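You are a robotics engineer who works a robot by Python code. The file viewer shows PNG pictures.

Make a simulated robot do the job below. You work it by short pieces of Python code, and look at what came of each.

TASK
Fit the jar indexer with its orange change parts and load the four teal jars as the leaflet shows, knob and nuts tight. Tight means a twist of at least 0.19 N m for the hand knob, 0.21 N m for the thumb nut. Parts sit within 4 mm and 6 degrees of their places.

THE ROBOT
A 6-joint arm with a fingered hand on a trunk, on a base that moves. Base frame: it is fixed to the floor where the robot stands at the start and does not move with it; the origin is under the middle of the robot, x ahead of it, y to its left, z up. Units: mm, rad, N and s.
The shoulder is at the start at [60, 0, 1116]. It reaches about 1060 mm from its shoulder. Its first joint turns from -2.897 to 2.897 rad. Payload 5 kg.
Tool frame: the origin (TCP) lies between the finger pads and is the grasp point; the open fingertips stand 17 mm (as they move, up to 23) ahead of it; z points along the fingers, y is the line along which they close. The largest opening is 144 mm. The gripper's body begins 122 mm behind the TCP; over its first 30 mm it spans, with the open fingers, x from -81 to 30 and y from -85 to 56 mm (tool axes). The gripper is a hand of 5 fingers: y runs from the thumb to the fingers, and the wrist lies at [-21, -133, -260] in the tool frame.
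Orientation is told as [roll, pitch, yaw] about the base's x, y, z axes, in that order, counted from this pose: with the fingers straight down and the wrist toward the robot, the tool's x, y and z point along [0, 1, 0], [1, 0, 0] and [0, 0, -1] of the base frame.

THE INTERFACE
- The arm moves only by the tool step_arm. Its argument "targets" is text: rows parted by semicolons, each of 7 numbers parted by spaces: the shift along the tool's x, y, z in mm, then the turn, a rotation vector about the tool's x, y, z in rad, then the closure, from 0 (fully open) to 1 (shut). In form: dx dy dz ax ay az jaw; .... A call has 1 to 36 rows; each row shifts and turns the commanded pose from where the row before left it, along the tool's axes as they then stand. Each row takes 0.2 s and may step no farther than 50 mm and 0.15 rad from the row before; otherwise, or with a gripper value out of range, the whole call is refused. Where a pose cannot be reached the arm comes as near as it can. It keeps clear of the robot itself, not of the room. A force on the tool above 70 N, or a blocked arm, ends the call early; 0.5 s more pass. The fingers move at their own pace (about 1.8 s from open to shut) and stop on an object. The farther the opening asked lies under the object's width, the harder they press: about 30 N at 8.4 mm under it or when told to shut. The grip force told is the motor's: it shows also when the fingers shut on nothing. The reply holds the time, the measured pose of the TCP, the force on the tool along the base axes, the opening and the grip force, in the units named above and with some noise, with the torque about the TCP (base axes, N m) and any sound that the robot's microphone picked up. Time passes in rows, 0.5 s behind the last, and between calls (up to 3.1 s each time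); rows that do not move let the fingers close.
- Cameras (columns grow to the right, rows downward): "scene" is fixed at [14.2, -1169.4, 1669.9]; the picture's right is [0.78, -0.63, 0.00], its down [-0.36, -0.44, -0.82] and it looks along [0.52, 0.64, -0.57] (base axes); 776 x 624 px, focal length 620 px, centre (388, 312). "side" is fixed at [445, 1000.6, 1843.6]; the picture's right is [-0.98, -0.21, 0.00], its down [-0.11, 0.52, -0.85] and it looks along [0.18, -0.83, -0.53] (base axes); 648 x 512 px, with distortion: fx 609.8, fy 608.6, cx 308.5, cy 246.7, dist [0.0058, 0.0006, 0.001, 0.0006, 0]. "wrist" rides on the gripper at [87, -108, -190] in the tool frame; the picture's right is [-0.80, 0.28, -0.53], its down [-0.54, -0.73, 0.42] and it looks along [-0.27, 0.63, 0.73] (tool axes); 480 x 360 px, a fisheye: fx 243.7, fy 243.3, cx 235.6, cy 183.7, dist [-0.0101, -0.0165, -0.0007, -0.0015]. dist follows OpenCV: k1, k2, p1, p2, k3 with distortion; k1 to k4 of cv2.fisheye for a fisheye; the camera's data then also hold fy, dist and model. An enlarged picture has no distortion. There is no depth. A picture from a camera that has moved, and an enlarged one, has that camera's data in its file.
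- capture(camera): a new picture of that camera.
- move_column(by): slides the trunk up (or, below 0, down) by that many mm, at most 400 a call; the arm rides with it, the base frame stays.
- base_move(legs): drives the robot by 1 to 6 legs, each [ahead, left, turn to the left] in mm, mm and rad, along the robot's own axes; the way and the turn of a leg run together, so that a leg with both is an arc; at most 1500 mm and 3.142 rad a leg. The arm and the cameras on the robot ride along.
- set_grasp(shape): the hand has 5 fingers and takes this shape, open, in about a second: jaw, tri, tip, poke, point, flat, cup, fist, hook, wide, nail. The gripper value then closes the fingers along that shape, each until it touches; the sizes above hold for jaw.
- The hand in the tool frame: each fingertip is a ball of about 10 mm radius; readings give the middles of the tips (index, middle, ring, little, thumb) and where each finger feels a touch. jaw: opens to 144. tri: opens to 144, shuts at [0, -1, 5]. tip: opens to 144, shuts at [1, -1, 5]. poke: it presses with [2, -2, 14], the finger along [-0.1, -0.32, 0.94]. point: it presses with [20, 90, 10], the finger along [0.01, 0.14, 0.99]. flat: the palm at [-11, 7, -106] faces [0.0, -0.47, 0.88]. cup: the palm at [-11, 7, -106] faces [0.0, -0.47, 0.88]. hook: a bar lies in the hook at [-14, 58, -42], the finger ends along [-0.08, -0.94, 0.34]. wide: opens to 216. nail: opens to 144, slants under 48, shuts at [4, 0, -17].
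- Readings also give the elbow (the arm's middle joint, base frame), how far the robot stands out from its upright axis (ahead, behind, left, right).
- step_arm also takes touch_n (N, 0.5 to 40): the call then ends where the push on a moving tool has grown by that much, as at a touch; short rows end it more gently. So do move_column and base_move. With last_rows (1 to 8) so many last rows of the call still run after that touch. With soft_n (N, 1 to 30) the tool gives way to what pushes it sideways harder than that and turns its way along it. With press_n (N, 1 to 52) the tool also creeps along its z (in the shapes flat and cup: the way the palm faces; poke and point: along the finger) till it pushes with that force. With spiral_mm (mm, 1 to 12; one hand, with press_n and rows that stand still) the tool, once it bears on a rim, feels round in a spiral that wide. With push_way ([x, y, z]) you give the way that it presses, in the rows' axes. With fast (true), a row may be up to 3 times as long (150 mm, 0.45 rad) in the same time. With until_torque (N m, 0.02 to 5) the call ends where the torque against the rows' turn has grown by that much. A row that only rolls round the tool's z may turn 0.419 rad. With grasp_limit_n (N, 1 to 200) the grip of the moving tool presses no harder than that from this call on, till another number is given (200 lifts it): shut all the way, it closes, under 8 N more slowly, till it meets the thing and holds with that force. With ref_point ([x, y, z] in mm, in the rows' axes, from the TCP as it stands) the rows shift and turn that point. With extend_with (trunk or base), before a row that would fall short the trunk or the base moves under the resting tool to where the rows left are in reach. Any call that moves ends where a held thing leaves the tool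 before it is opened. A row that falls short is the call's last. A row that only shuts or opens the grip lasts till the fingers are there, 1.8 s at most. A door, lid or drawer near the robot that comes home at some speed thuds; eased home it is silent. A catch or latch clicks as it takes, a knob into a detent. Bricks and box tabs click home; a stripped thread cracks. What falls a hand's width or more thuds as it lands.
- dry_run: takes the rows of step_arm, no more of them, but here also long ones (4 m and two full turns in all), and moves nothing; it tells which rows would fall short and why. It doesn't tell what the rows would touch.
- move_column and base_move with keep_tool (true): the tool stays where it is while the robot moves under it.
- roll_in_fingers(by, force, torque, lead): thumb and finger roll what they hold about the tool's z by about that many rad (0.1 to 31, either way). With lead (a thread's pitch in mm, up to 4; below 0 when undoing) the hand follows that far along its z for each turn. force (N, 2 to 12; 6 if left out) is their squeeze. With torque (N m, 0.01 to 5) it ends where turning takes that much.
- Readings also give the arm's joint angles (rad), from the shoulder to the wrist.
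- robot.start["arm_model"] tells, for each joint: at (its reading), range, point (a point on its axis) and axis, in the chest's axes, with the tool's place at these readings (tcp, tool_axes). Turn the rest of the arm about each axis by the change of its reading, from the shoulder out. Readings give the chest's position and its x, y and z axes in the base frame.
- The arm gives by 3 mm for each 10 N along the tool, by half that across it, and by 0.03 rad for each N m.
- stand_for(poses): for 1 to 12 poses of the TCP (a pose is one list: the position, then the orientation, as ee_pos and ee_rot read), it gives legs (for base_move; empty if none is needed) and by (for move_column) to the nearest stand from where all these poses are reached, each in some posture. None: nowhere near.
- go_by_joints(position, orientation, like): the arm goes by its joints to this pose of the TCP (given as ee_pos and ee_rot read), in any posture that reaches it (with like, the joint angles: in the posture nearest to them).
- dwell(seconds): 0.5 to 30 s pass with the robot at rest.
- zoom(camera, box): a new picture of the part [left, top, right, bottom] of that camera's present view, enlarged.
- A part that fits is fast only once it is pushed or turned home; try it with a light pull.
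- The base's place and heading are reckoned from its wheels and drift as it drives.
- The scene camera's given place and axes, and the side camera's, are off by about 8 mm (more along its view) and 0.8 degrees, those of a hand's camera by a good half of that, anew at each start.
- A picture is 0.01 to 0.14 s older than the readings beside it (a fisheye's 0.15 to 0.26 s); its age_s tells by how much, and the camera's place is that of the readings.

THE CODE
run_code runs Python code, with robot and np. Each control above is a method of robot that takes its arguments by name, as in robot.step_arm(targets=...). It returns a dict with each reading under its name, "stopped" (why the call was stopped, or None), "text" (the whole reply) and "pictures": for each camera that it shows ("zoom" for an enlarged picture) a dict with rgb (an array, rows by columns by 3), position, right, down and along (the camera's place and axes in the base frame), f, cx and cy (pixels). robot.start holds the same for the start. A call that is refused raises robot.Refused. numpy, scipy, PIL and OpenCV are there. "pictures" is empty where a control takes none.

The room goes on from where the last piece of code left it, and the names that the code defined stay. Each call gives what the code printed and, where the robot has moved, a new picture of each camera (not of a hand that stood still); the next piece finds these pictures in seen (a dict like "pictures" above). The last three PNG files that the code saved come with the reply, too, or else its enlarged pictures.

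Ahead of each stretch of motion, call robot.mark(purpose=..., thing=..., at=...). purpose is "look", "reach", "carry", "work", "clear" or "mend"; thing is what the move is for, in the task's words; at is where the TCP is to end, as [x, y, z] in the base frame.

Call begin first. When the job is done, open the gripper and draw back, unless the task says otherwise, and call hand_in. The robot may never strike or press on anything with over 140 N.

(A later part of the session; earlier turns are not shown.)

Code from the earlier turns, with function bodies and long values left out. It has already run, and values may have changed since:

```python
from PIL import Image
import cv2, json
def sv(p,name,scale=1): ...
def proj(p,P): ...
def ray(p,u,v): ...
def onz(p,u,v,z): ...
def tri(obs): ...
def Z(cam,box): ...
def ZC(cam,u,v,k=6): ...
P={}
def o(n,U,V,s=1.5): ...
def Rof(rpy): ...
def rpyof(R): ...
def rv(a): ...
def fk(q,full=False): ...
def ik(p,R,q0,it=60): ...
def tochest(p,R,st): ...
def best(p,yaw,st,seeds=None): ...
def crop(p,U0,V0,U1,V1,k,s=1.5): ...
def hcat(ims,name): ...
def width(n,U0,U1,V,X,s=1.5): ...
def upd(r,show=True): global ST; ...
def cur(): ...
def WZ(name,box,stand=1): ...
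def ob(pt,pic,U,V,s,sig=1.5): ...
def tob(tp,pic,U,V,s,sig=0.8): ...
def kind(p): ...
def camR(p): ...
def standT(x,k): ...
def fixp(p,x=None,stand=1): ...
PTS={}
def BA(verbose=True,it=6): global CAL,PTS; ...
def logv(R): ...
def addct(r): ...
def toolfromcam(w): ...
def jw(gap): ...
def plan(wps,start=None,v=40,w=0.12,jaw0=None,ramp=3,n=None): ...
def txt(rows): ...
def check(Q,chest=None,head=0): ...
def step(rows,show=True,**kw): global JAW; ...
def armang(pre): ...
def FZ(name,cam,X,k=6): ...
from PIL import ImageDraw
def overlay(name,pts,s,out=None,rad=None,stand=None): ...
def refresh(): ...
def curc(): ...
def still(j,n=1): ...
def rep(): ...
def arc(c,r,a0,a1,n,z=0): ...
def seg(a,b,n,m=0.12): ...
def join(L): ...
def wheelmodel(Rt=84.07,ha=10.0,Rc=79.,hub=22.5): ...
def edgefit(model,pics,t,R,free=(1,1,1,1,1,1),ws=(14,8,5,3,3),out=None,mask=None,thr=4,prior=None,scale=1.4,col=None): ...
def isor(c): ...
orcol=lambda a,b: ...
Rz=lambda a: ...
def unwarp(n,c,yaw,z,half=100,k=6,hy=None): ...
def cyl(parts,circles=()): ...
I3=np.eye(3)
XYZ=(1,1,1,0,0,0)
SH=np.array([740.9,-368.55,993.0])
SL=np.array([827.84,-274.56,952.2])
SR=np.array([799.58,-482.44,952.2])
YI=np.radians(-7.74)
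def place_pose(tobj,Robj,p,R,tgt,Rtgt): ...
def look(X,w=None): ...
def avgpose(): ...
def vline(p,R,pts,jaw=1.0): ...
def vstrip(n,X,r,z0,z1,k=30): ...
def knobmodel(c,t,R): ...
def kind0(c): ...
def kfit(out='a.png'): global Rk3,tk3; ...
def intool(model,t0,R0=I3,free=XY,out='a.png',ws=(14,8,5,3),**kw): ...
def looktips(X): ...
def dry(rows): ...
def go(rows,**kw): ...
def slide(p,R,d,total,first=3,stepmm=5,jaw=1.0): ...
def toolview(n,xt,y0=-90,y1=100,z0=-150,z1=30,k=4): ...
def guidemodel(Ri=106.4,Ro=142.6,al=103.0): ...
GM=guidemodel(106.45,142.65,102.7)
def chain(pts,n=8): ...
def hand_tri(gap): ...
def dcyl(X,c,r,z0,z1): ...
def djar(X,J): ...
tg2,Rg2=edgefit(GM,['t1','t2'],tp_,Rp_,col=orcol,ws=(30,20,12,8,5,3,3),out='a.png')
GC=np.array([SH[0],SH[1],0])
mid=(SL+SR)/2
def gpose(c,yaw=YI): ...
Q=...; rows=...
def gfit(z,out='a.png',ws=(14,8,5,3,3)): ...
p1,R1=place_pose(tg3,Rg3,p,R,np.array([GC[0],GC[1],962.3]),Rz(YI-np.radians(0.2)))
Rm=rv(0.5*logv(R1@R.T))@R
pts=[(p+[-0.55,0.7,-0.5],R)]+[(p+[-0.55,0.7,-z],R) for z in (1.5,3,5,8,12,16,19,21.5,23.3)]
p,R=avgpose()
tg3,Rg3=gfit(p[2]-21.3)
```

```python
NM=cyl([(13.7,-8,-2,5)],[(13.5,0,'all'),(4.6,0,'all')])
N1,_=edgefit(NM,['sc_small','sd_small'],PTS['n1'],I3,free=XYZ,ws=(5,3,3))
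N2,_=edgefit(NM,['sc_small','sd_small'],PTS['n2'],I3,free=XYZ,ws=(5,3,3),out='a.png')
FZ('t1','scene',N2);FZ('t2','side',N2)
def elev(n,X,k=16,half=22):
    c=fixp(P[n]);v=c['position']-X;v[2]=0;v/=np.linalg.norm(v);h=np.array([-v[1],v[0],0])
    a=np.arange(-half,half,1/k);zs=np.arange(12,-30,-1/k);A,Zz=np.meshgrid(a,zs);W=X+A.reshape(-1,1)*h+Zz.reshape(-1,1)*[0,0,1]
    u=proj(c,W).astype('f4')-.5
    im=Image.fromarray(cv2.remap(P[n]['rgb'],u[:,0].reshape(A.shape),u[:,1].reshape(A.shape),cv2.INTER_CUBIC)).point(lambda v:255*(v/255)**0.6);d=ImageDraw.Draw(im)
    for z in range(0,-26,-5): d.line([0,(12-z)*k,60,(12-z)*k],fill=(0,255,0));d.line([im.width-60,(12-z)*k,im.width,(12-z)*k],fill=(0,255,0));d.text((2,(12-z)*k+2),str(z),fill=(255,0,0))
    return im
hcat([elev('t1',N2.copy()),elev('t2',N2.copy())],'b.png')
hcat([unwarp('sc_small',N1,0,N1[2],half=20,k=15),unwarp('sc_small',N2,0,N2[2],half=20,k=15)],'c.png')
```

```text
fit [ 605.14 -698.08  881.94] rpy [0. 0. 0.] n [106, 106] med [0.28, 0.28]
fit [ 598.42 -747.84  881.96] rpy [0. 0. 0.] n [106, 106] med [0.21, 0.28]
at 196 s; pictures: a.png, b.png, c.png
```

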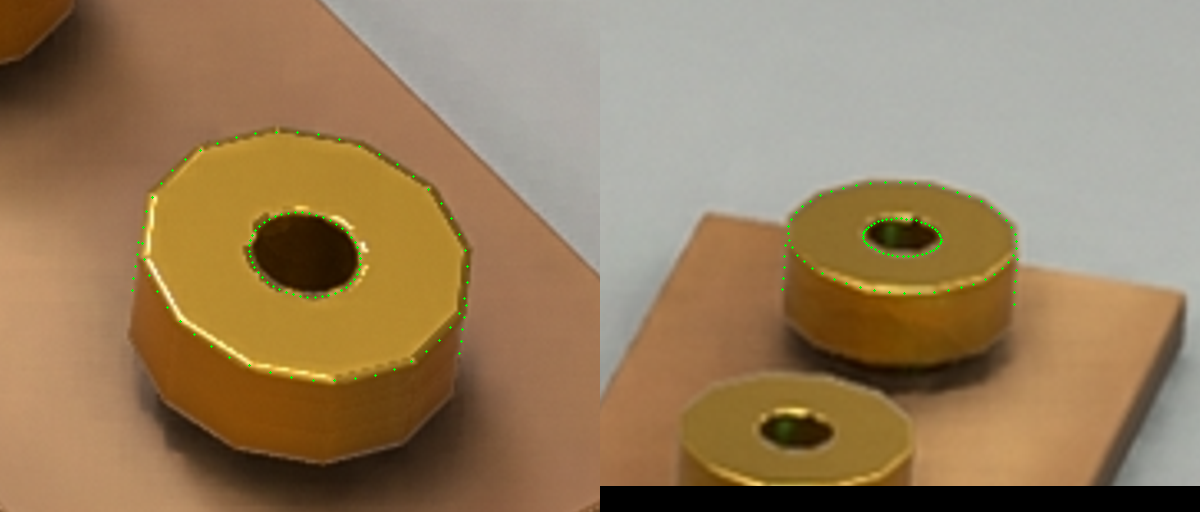

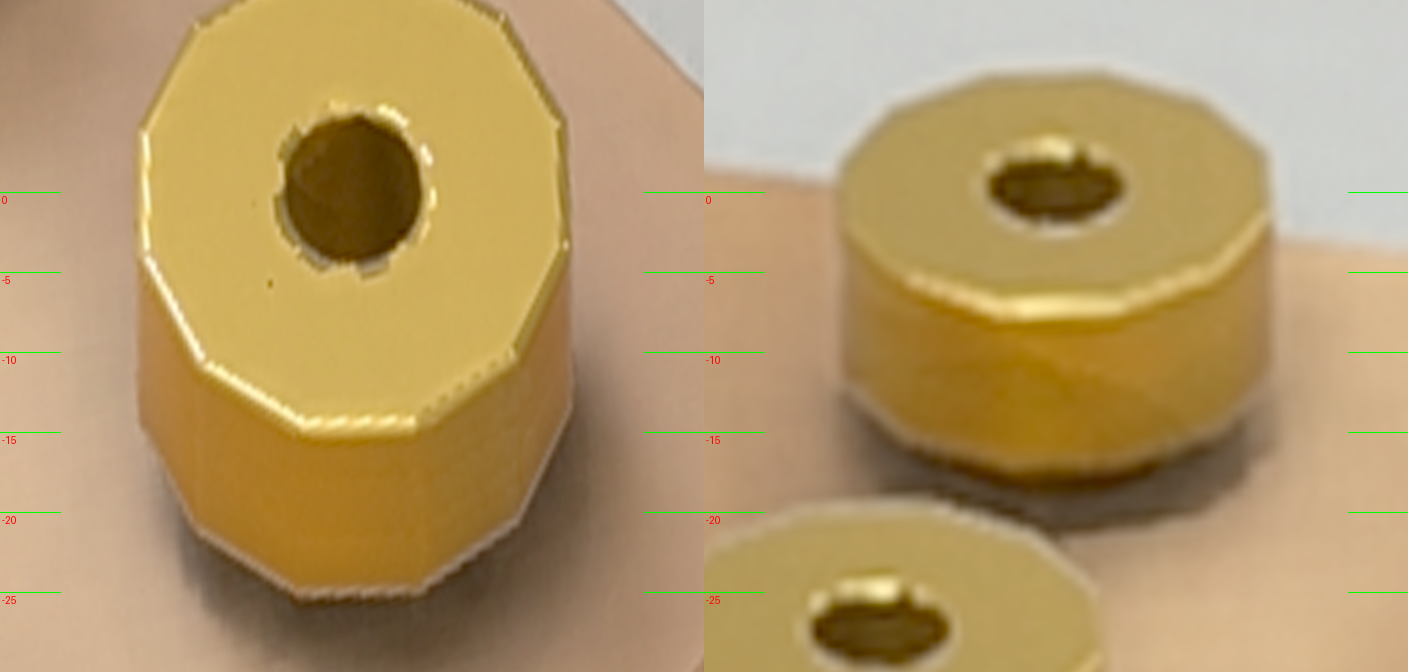

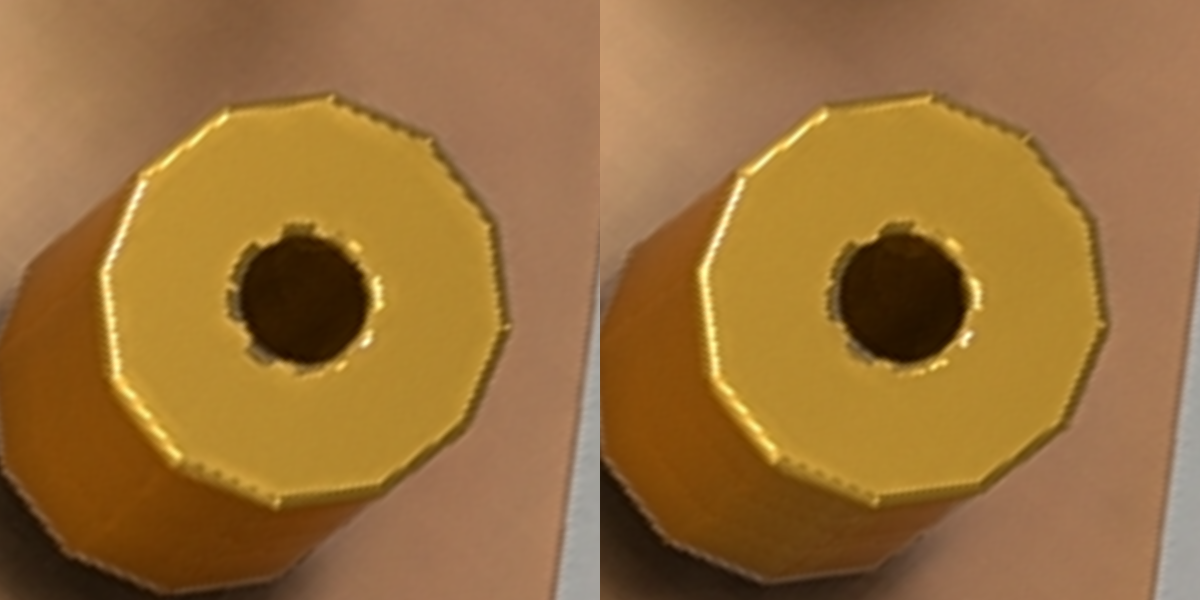

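```python
N1[2]=N2[2]=882.2
p,R=avgpose();rp=rpyof(R)
robot.mark(purpose='clear',thing='orange guide',at=[866,-420,1016])
rows,Q=plan([(p+[0,0,28],rp,jw(26)),([866,-420,1018],[-0.25,0.01,0.0],jw(30))],start=(p,R),jaw0=jw(25),v=24,w=0.08,ramp=2)
r=go(np.r_[still(jw(25)),rows],show=False);print(r['stopped'],r['ee_pos'],r['finger_gap'])
tg4,Rg4=gfit(938.8,out='c.png')
yn=0.65
robot.mark(purpose='reach',thing='first thumb nut',at=[float(N1[0]),float(N1[1]),884])
r=upd(robot.set_grasp(shape='tip'),False);JAW=0
rows,Q=plan([([770,-570,1010],[-0.08,0,0.25],jw(80)),([N1[0]+22,N1[1]+14,942],[0,0,yn-0.04],jw(42)),([N1[0]+1,N1[1],910],[0,0,yn],jw(40))],start=avgpose(),v=38,w=0.11)
check(Q)
r=go(np.r_[rows,still(jw(40),2)])
looktips(N1+[0,0,15])
NT=cyl([],[(13.6,0,'all'),(4.5,0,'all')])
tq,pc,Rc_=intool(NT,N1);print('offset to tool',tq-pc, N1-avgpose()[0])
```

```text
None [866.5, -421.4, 1018.5] 30.0
fit [ 740.76 -368.87  938.74] rpy [ 0.06  0.09 -7.4 ] n [168, 171] med [0.15, 0.15]
holes (underside) [ -0.74   0.31 -21.47] [  0.49   0.04 -21.68]
n 13 max err 0.0 min sv 98.0 max dq 0.25 q [ 0.95 -0.14  0.    2.03  0.2   1.59 -2.26]
time_s: 203.3
ee_pos: [605.9, -698.9, 910.7]
ee_rot: [0.002, 0.005, 0.646]
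ft_force: [-0.3, -0.4, -0.1]
mean force: [0.08, -0.2, -0.17]
wrist_torque: [-0.01, 0.02, -0.01]
finger_gap: 40.6
gripper_force: 0.0
shape: tip
fingertips: [[-0.6, 29.8, 6.5], [-12.7, -6.2, -66.8], [-34.9, -9.8, -78.8], [-50.8, -11.8, -88.4], [0.0, -31.6, 4.3]]
joint angles: [0.941, -0.147, 0.0, 2.033, 0.192, 1.587, -2.244]
joints allow a turn about the tool's z of: [0.698, -0.698]
chest position: [223.4, -481.0, 905.6]
[ 605.4  -698.35  911.31] [ 0.16  0.3  37.  ]
fit [ 606.64 -697.32  882.2 ] rpy [0. 0. 0.] n [96] med [0.12]
offset to tool [  1.74   0.49 -29.72] [ -0.27   0.28 -29.11]
at 203 s; pictures: scene, wrist, side, c.png, b.png, a.png
```

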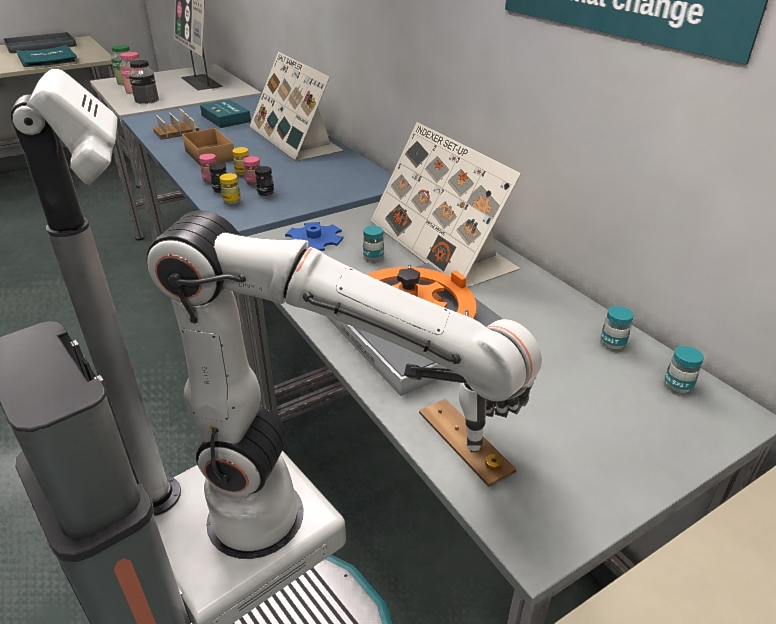

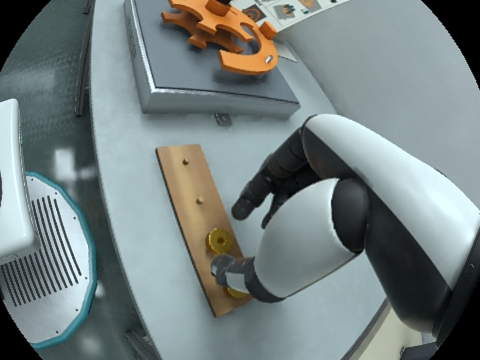

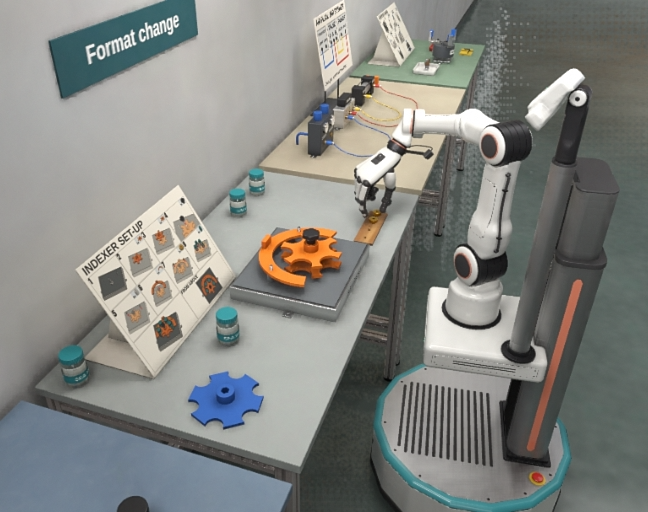

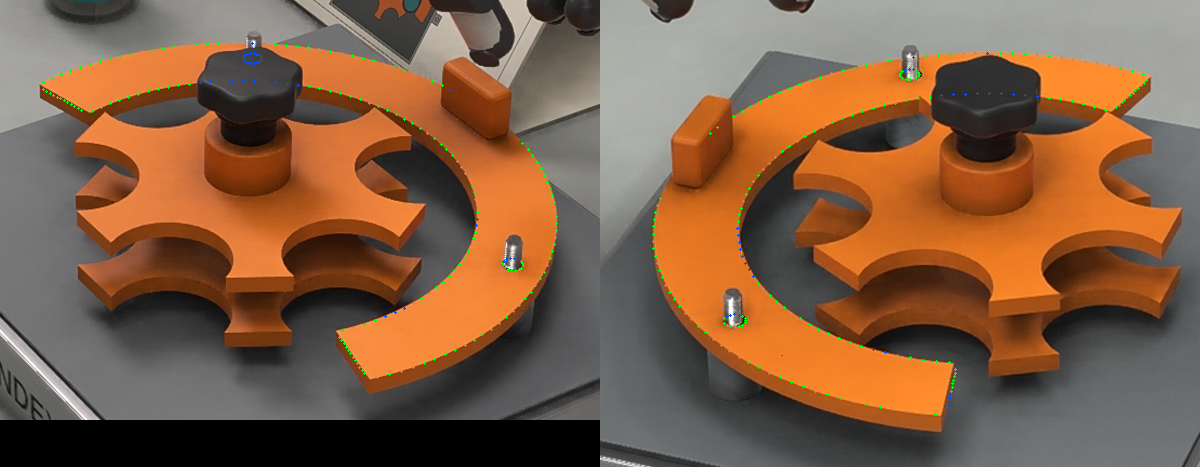

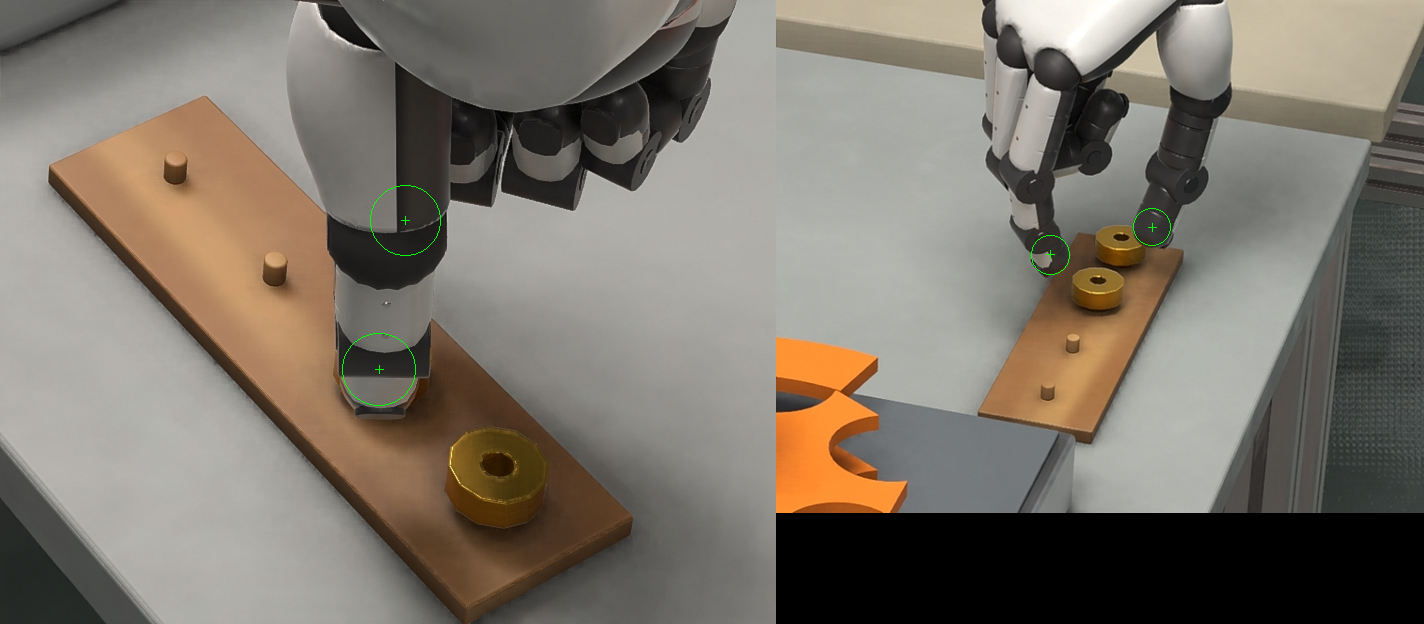

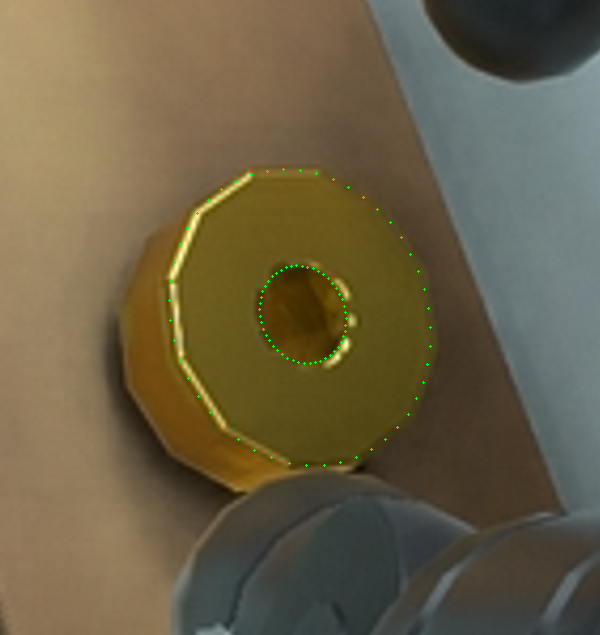

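```python
p,R=avgpose()
g=p+[1.2,1.0,0];g[2]=884.3
rows,Q=plan([(g+[0,0,14],[0,0,yn],jw(39)),(g,[0,0,yn],jw(36))],start=(p,R),v=5,ramp=1)
r=go(rows,touch_n=2.5,show=False);print(r['stopped'],r['ee_pos'],r['ft_force'])
r=go(still(1.0,1),grasp_limit_n=10)
look(N1);p,R=avgpose();print(p)
hcat([crop(P['t2'],250,220,750,560,3),Image.fromarray(P['t3']['rgb']).resize((700,700),Image.BICUBIC)],'a.png')
```

```text
stopped in row 6: the force on the tool changed by as much as was asked; the commanded pose now lies on the row's line, as far along as the tool got [607.1, -696.8, 885.6] [0.2, -0.2, 1.2]
time_s: 206.0
ee_pos: [607.2, -696.5, 886.1]
ee_rot: [0.004, -0.005, 0.654]
ft_force: [0.5, 0.5, 1.9]
mean force: [0.05, 0.18, 1.74]
wrist_torque: [0.06, -0.06, 0.01]
finger_gap: 24.1
gripper_force: 2.6
shape: tip
fingertips: [[0.3, 23.4, 5.7], [-12.7, -6.2, -66.8], [-35.0, -10.7, -78.4], [-52.1, -11.8, -88.2], [0.0, -24.1, 4.2]]
touch: [[3.0, 22.2, 14.2], -, -, -, [1.3, -13.3, 4.7]]
joint angles: [0.941, -0.122, 0.0, 2.075, 0.234, 1.531, -2.274]
joints allow a turn about the tool's z of: [0.698, -0.698]
chest position: [223.3, -481.0, 905.6]
[ 606.44 -696.67  886.25]
at 206 s; pictures: scene, wrist, side, a.png
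```

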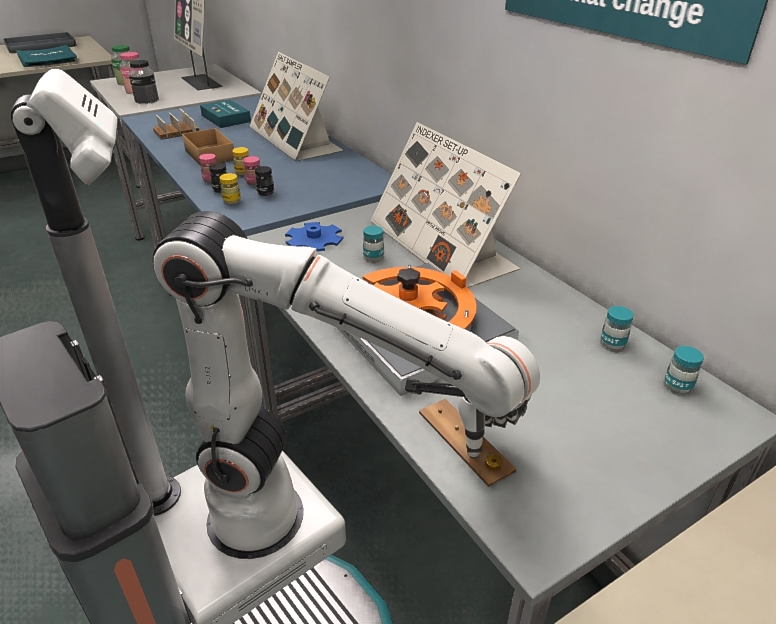

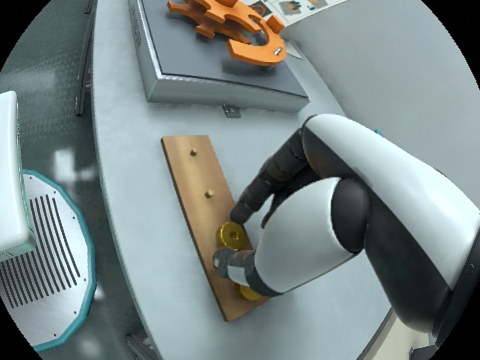

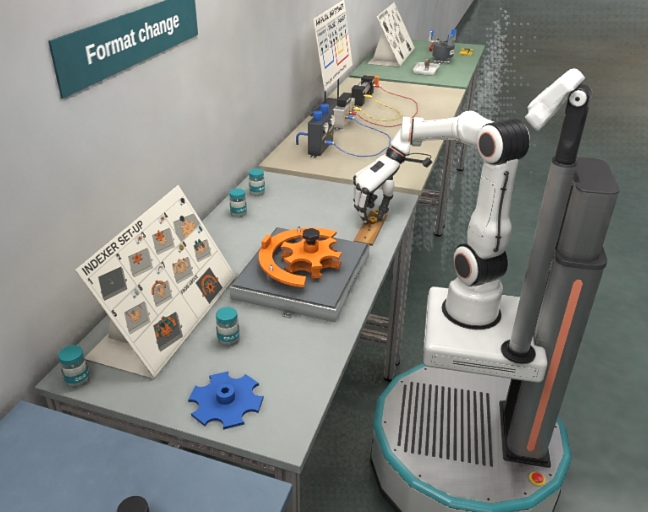

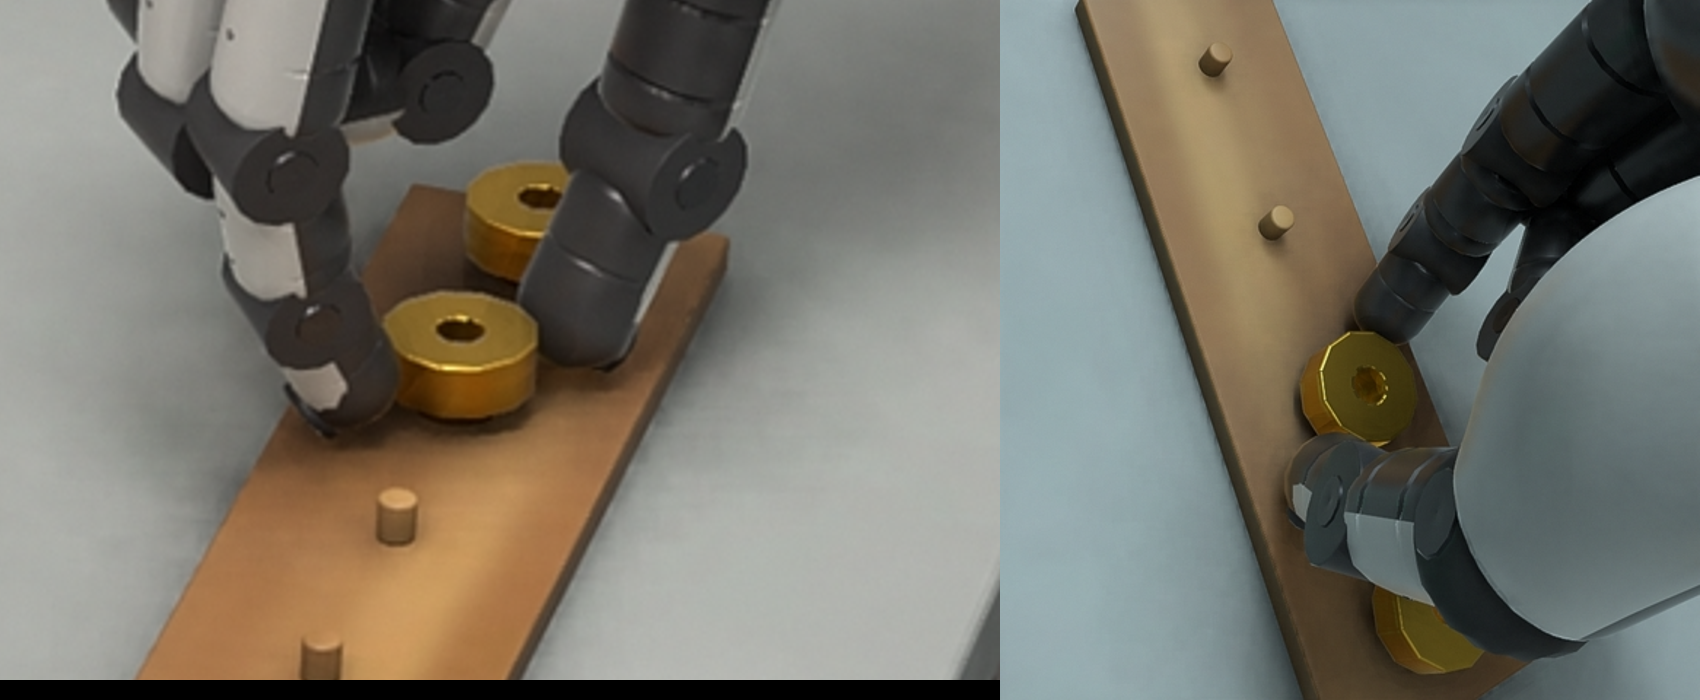

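```python
r=go(still(1.0,3))
assert r['gripper_force']>7
look(N1);p,R=avgpose()
hcat([crop(P['t2'],250,220,750,560,3),Image.fromarray(P['t3']['rgb']).resize((700,700),Image.BICUBIC)],'a.png')
```

```text
time_s: 207.1
ee_pos: [606.6, -696.5, 886.0]
ee_rot: [0.004, -0.005, 0.654]
ft_force: [0.3, 0.0, 0.3]
mean force: [0.4, 0.09, 1.93]
wrist_torque: [0.05, -0.05, 0.0]
finger_gap: 22.4
gripper_force: 10.0
shape: tip
fingertips: [[0.7, 20.8, 5.6], [-11.5, -4.8, -79.4], [-35.5, -9.2, -90.0], [-51.4, -9.8, -97.6], [-0.4, -23.9, 4.2]]
touch: [[1.9, 16.8, 8.3], -, -, -, [0.6, -13.6, 3.5]]
joint angles: [0.941, -0.124, 0.0, 2.077, 0.234, 1.531, -2.274]
joints allow a turn about the tool's z of: [0.698, -0.698]
chest position: [223.4, -481.1, 905.6]
at 207 s; pictures: scene, wrist, side, a.png
```

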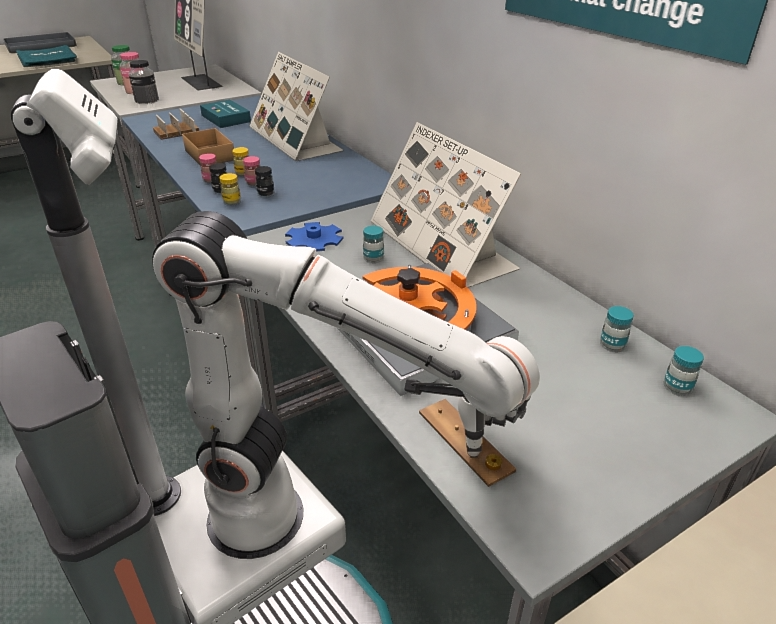

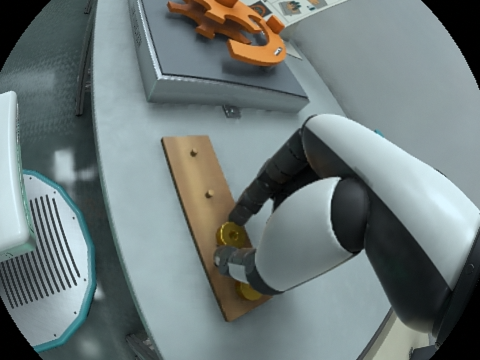

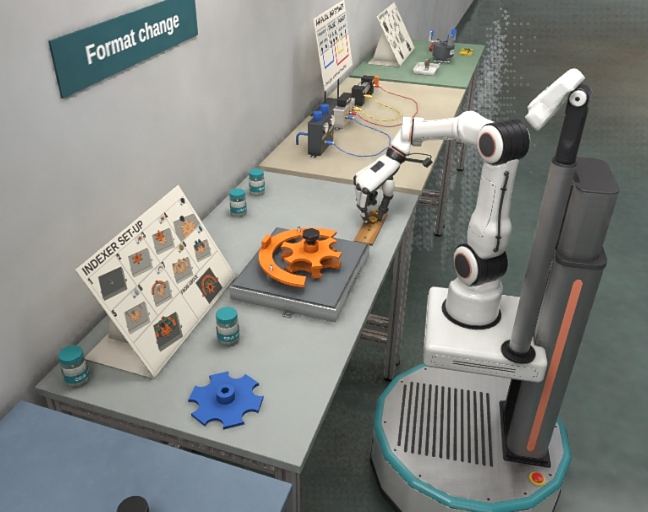

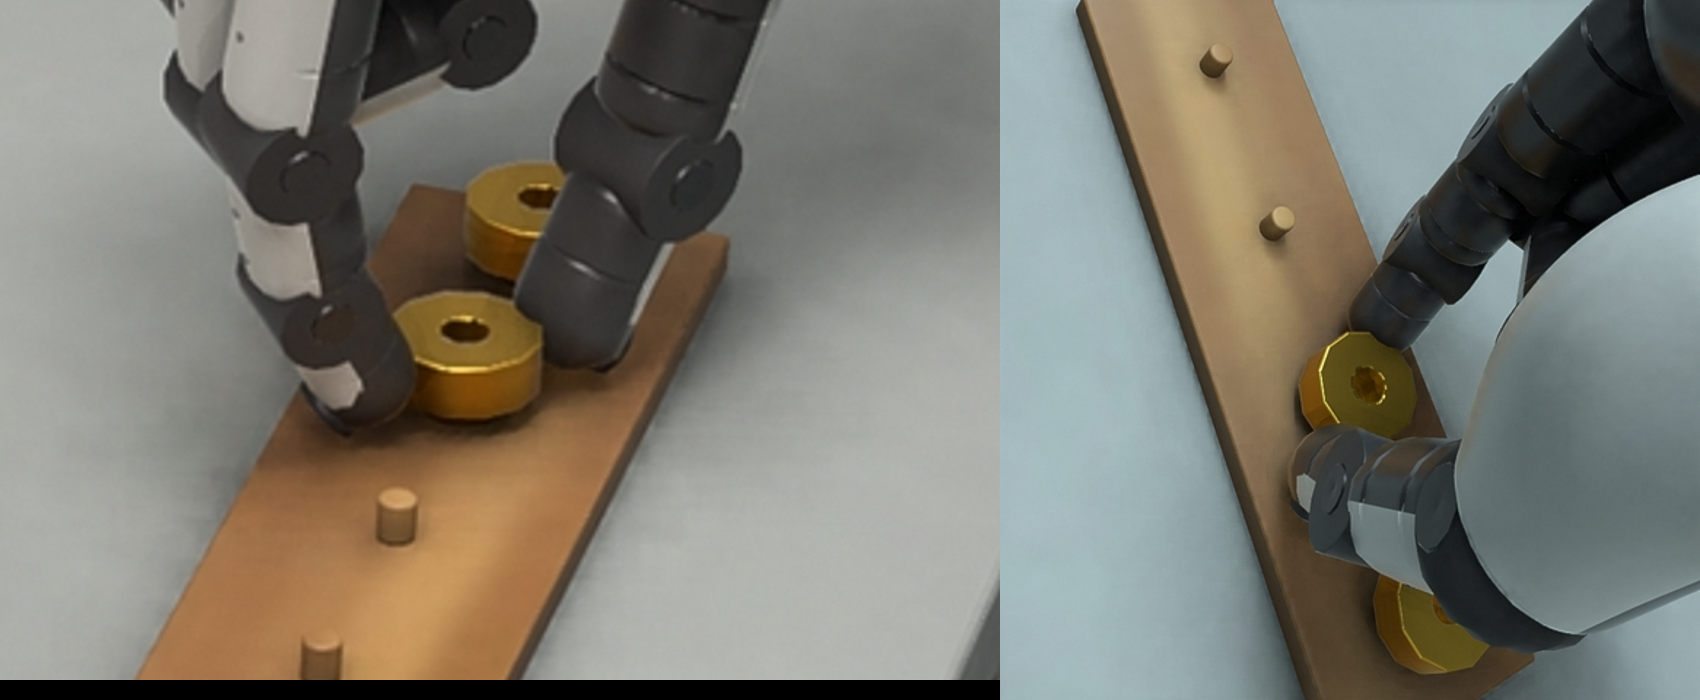

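```python
p,R=avgpose();inT=np.array([0.8,-1.5,2.6])
yL=-0.1;Rt=Rof([0,0,yL]);pt=np.array([SL[0],SL[1],952.2+6+15.6])-Rt@inT
robot.mark(purpose='carry',thing='first thumb nut',at=[float(pt[0]),float(pt[1]),961])
up=vline(p,R,[(p+[0,0,z],R) for z in (3,8,17)])
rows,Q=plan([(p+[3,3,42],[0,0,yn],1),([715,-585,1010],[0,0,0.4],1),([800,-400,1040],[0,0,0.1],1),(pt+[-2,-12,24],[0,0,yL+0.03],1),(pt,[0,0,yL],1)],start=(p+[0,0,17],R),v=36,w=0.11)
check(Q)
r=go(np.r_[up,rows,still(1,2)]);p,R=avgpose();print(p,np.degrees(rpyof(R)))
NM2=cyl([(13.75,-8,-2,5)],[(13.5,0,'all'),(4.5,0,'all'),(13.6,-10,'near')])
look(SL+[0,0,10])
tn,Rn=edgefit(NM2,['t1','t2'],p+R@inT,I3,free=(1,1,1,1,1,0),ws=(10,6,4,3,3),out='a.png');sv(P['t3'],'b.png',2)
print('bottom',tn+Rn@[0,0,-15.6]-SL)
```

```text
n 18 max err 0.0 min sv 102.0 max dq 0.2 q [-0.45  0.01  0.    1.71 -0.69  1.04  0.44]
time_s: 212.6
ee_pos: [828.6, -276.4, 975.1]
ee_rot: [-0.008, 0.003, -0.1]
ft_force: [0.9, 0.4, 0.4]
mean force: [-0.11, -0.02, -0.58]
wrist_torque: [-0.01, -0.03, 0.03]
finger_gap: 22.4
gripper_force: 10.4
shape: tip
fingertips: [[0.7, 20.8, 5.6], [-11.9, -2.6, -83.6], [-35.9, -6.2, -92.4], [-52.2, -8.1, -99.9], [1.6, -22.4, 4.1]]
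touch: [[0.6, 13.9, 5.3], -, -, -, [1.0, -14.1, 4.5]]
joint angles: [-0.452, 0.016, 0.0, 1.709, -0.703, 1.049, 0.445]
joints allow a turn about the tool's z of: [1.571, -2.269]
chest position: [224.5, -479.6, 906.4]
[ 829.18 -275.71  974.6 ] [-0.41  0.16 -5.79]
fit [ 829.45 -274.73  970.63] rpy [0.48 2.35 0.01] n [110, 119] med [0.19, 0.23]
bottom [ 0.97 -0.04  2.84]
at 213 s; pictures: scene, wrist, side, a.png, b.png
```

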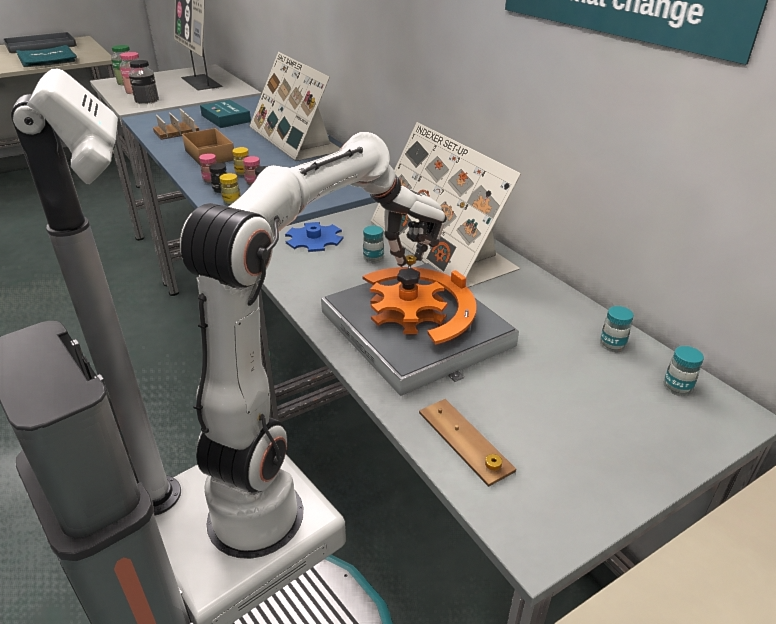

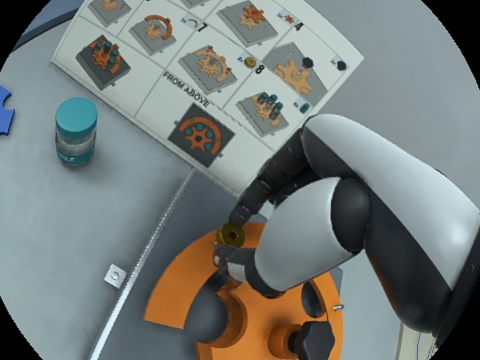

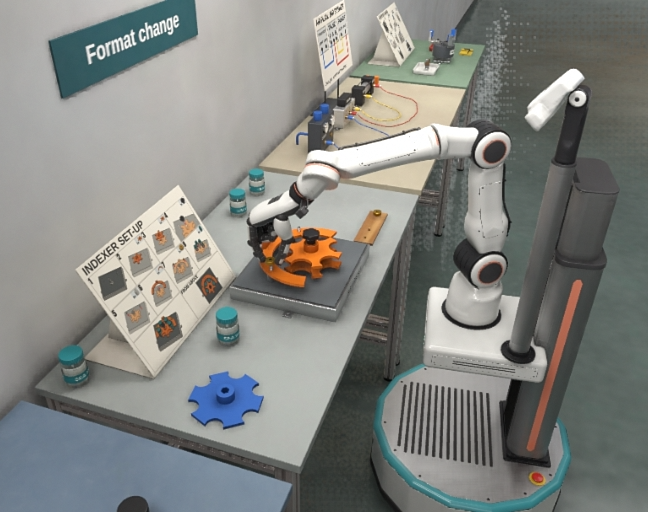

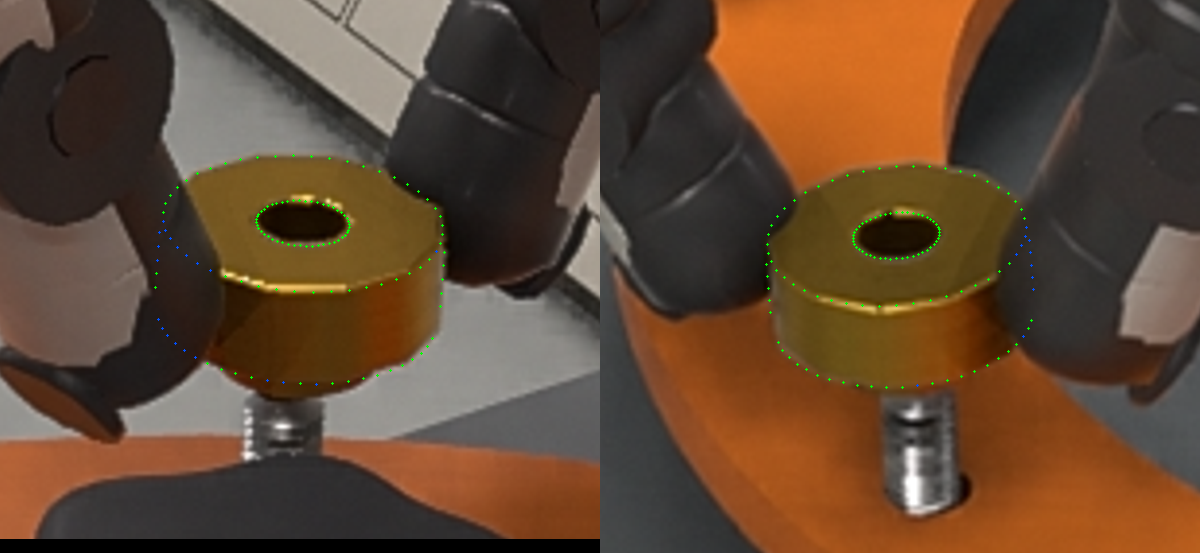

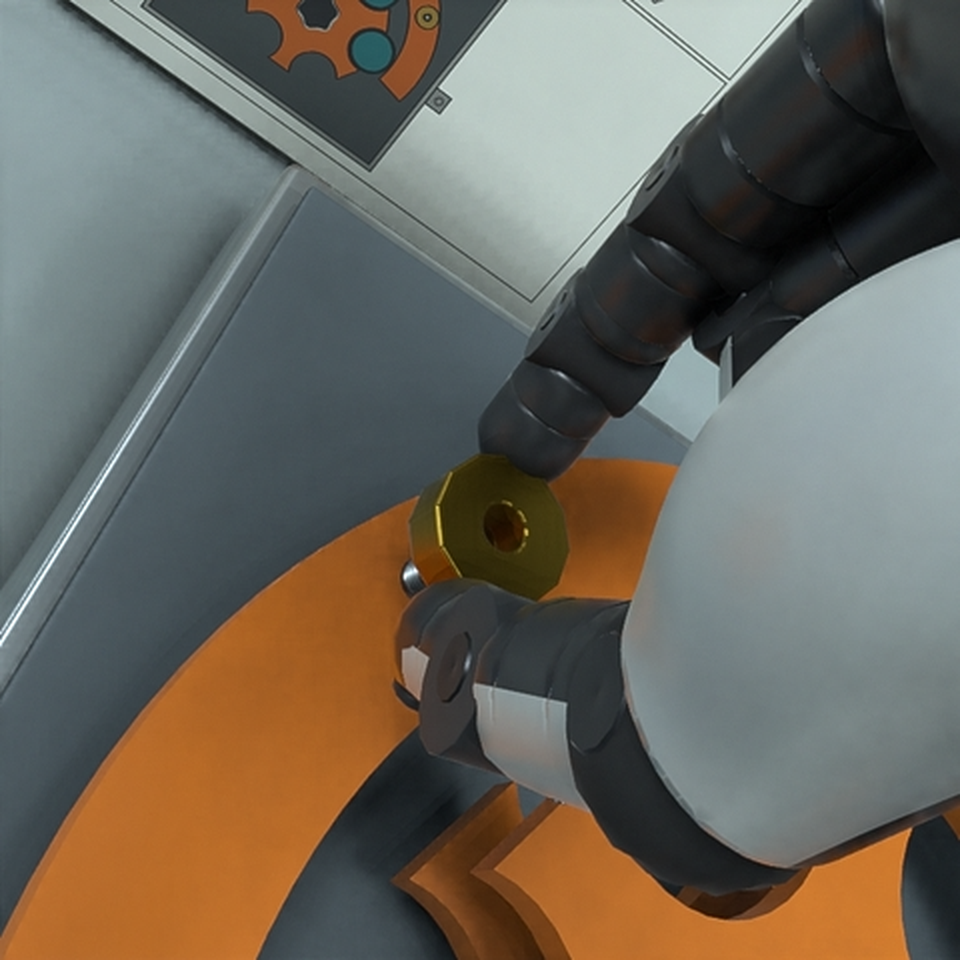

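```python
def upright(Rn,f=0.85):
    ax=np.cross(Rn[:,2],[0,0,1]);return rv(ax*f)
def nut_down(S,tn,Rn,p,R):
    b=tn+Rn@[0,0,-14];D=upright(Rn);tgt=np.array([S[0],S[1],b[2]-0.8]);p1=tgt+D@(p-b);R1=D@R
    total=tn[2]-15.6-938.7
    pts=[(p1,R1)]+[(p1-[0,0,z],R1) for z in np.arange(1.0,total-0.5,1.5)]
    return go(vline(p,R,pts),touch_n=3)
def nfit(S,z,pics=['t1','t2'],free=(1,1,1,1,1,0)):
    look(S+[0,0,0])
    t_,R_=edgefit(NM2,pics,[S[0],S[1],z],I3,free=free,ws=(8,6,4,3,3),out='a.png');sv(P['t3'],'b.png',2)
    print('bottom over guide',t_+R_@[0,0,-15.6]-[S[0],S[1],938.7]);return t_,R_
r=nut_down(SL,tn,Rn,p,R);p,R=avgpose();print(p)
tn,Rn=nfit(SL,p[2]-4)
```

```text
time_s: 215.6
ee_pos: [828.3, -275.1, 960.5]
ee_rot: [-0.01, -0.034, -0.1]
ft_force: [1.4, -0.6, 0.2]
wrist_torque: [0.01, 0.0, 0.01]
finger_gap: 22.6
gripper_force: 10.4
shape: tip
fingertips: [[0.7, 20.8, 5.6], [-11.9, -2.6, -83.6], [-35.9, -6.2, -92.4], [-52.2, -8.1, -99.9], [0.6, -22.4, 4.1]]
touch: [[-1.0, 13.9, 5.8], -, -, -, [1.3, -14.5, 4.7]]
joint angles: [-0.464, -0.005, 0.0, 1.777, -0.74, 0.972, 0.532]
joints allow a turn about the tool's z of: [1.745, -2.443]
chest position: [224.4, -479.6, 906.4]
stopped in row 11: the force on the tool changed by as much as was asked; the commanded pose now lies on the row's line, as far along as the tool got
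[ 828.52 -274.98  960.28]
fit [ 827.95 -274.47  957.23] rpy [0.94 0.92 0.01] n [101, 117] med [0.19, 0.22]
bottom over guide [-0.14  0.34  2.94]
at 216 s; pictures: scene, wrist, side, a.png, b.png
```

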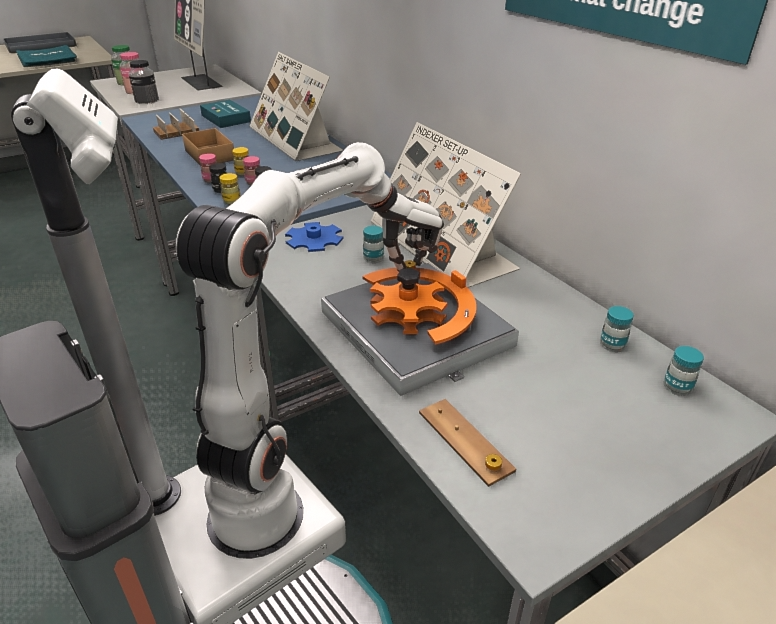

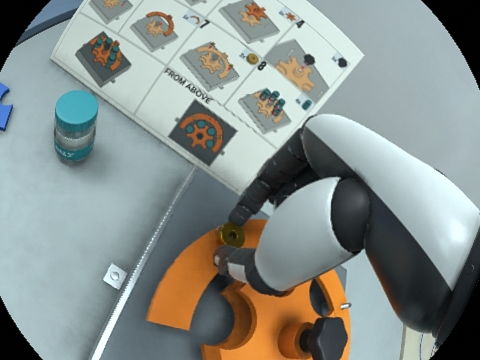

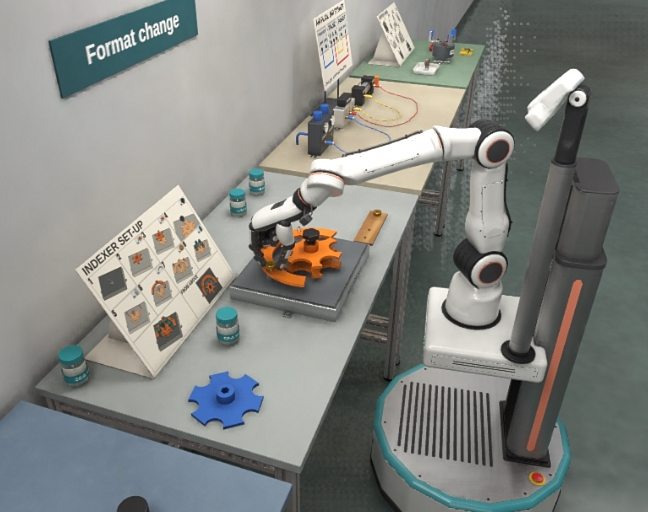

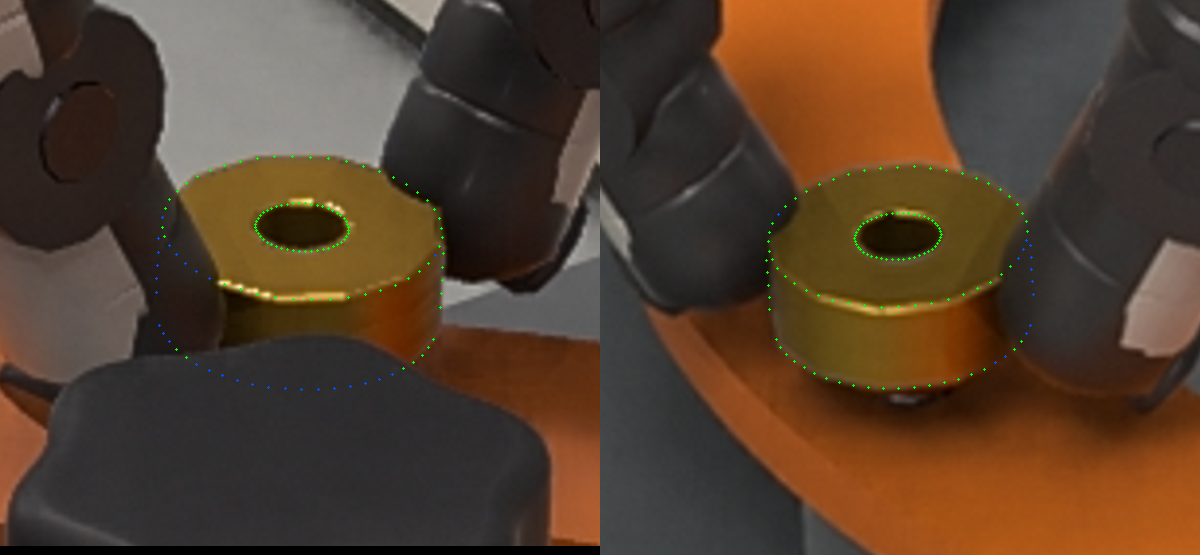

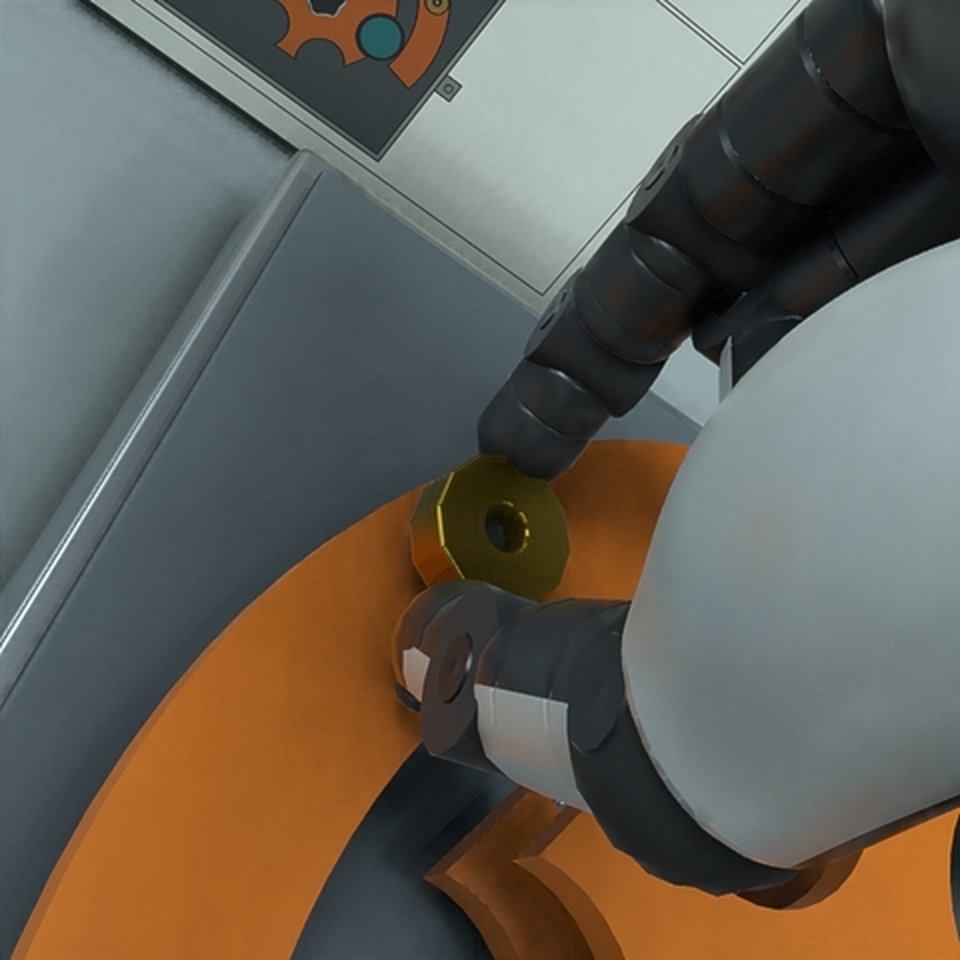

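```python
robot.mark(purpose='work',thing='first thumb nut',at=[828.5,-275,957])
r=upd(robot.roll_in_fingers(by=6.3,force=7,lead=1.8))
tn,Rn=nfit(SL,tn[2]-1.6)
```

```text
time_s: 234.2
ee_pos: [827.8, -274.8, 959.4]
ee_rot: [-0.008, -0.035, -0.101]
ft_force: [0.0, -0.3, 0.8]
wrist_torque: [0.0, 0.01, -0.04]
finger_gap: 29.1
gripper_force: 0.1
shape: tip
fingertips: [[8.4, 23.4, 5.7], [-11.6, -4.1, -72.9], [-36.1, -7.9, -84.5], [-51.9, -9.6, -92.7], [-8.9, -24.3, 3.9]]
joint angles: [-0.464, -0.005, 0.0, 1.782, -0.74, 0.967, 0.538]
chest position: [224.4, -479.6, 906.4]
fingers rolled: 6.301
strokes: 9
fit [ 827.92 -274.57  955.95] rpy [0.94 0.37 0.  ] n [102, 129] med [0.19, 0.22]
bottom over guide [-0.02  0.24  1.65]
at 234 s; pictures: scene, wrist, side, a.png, b.png
```

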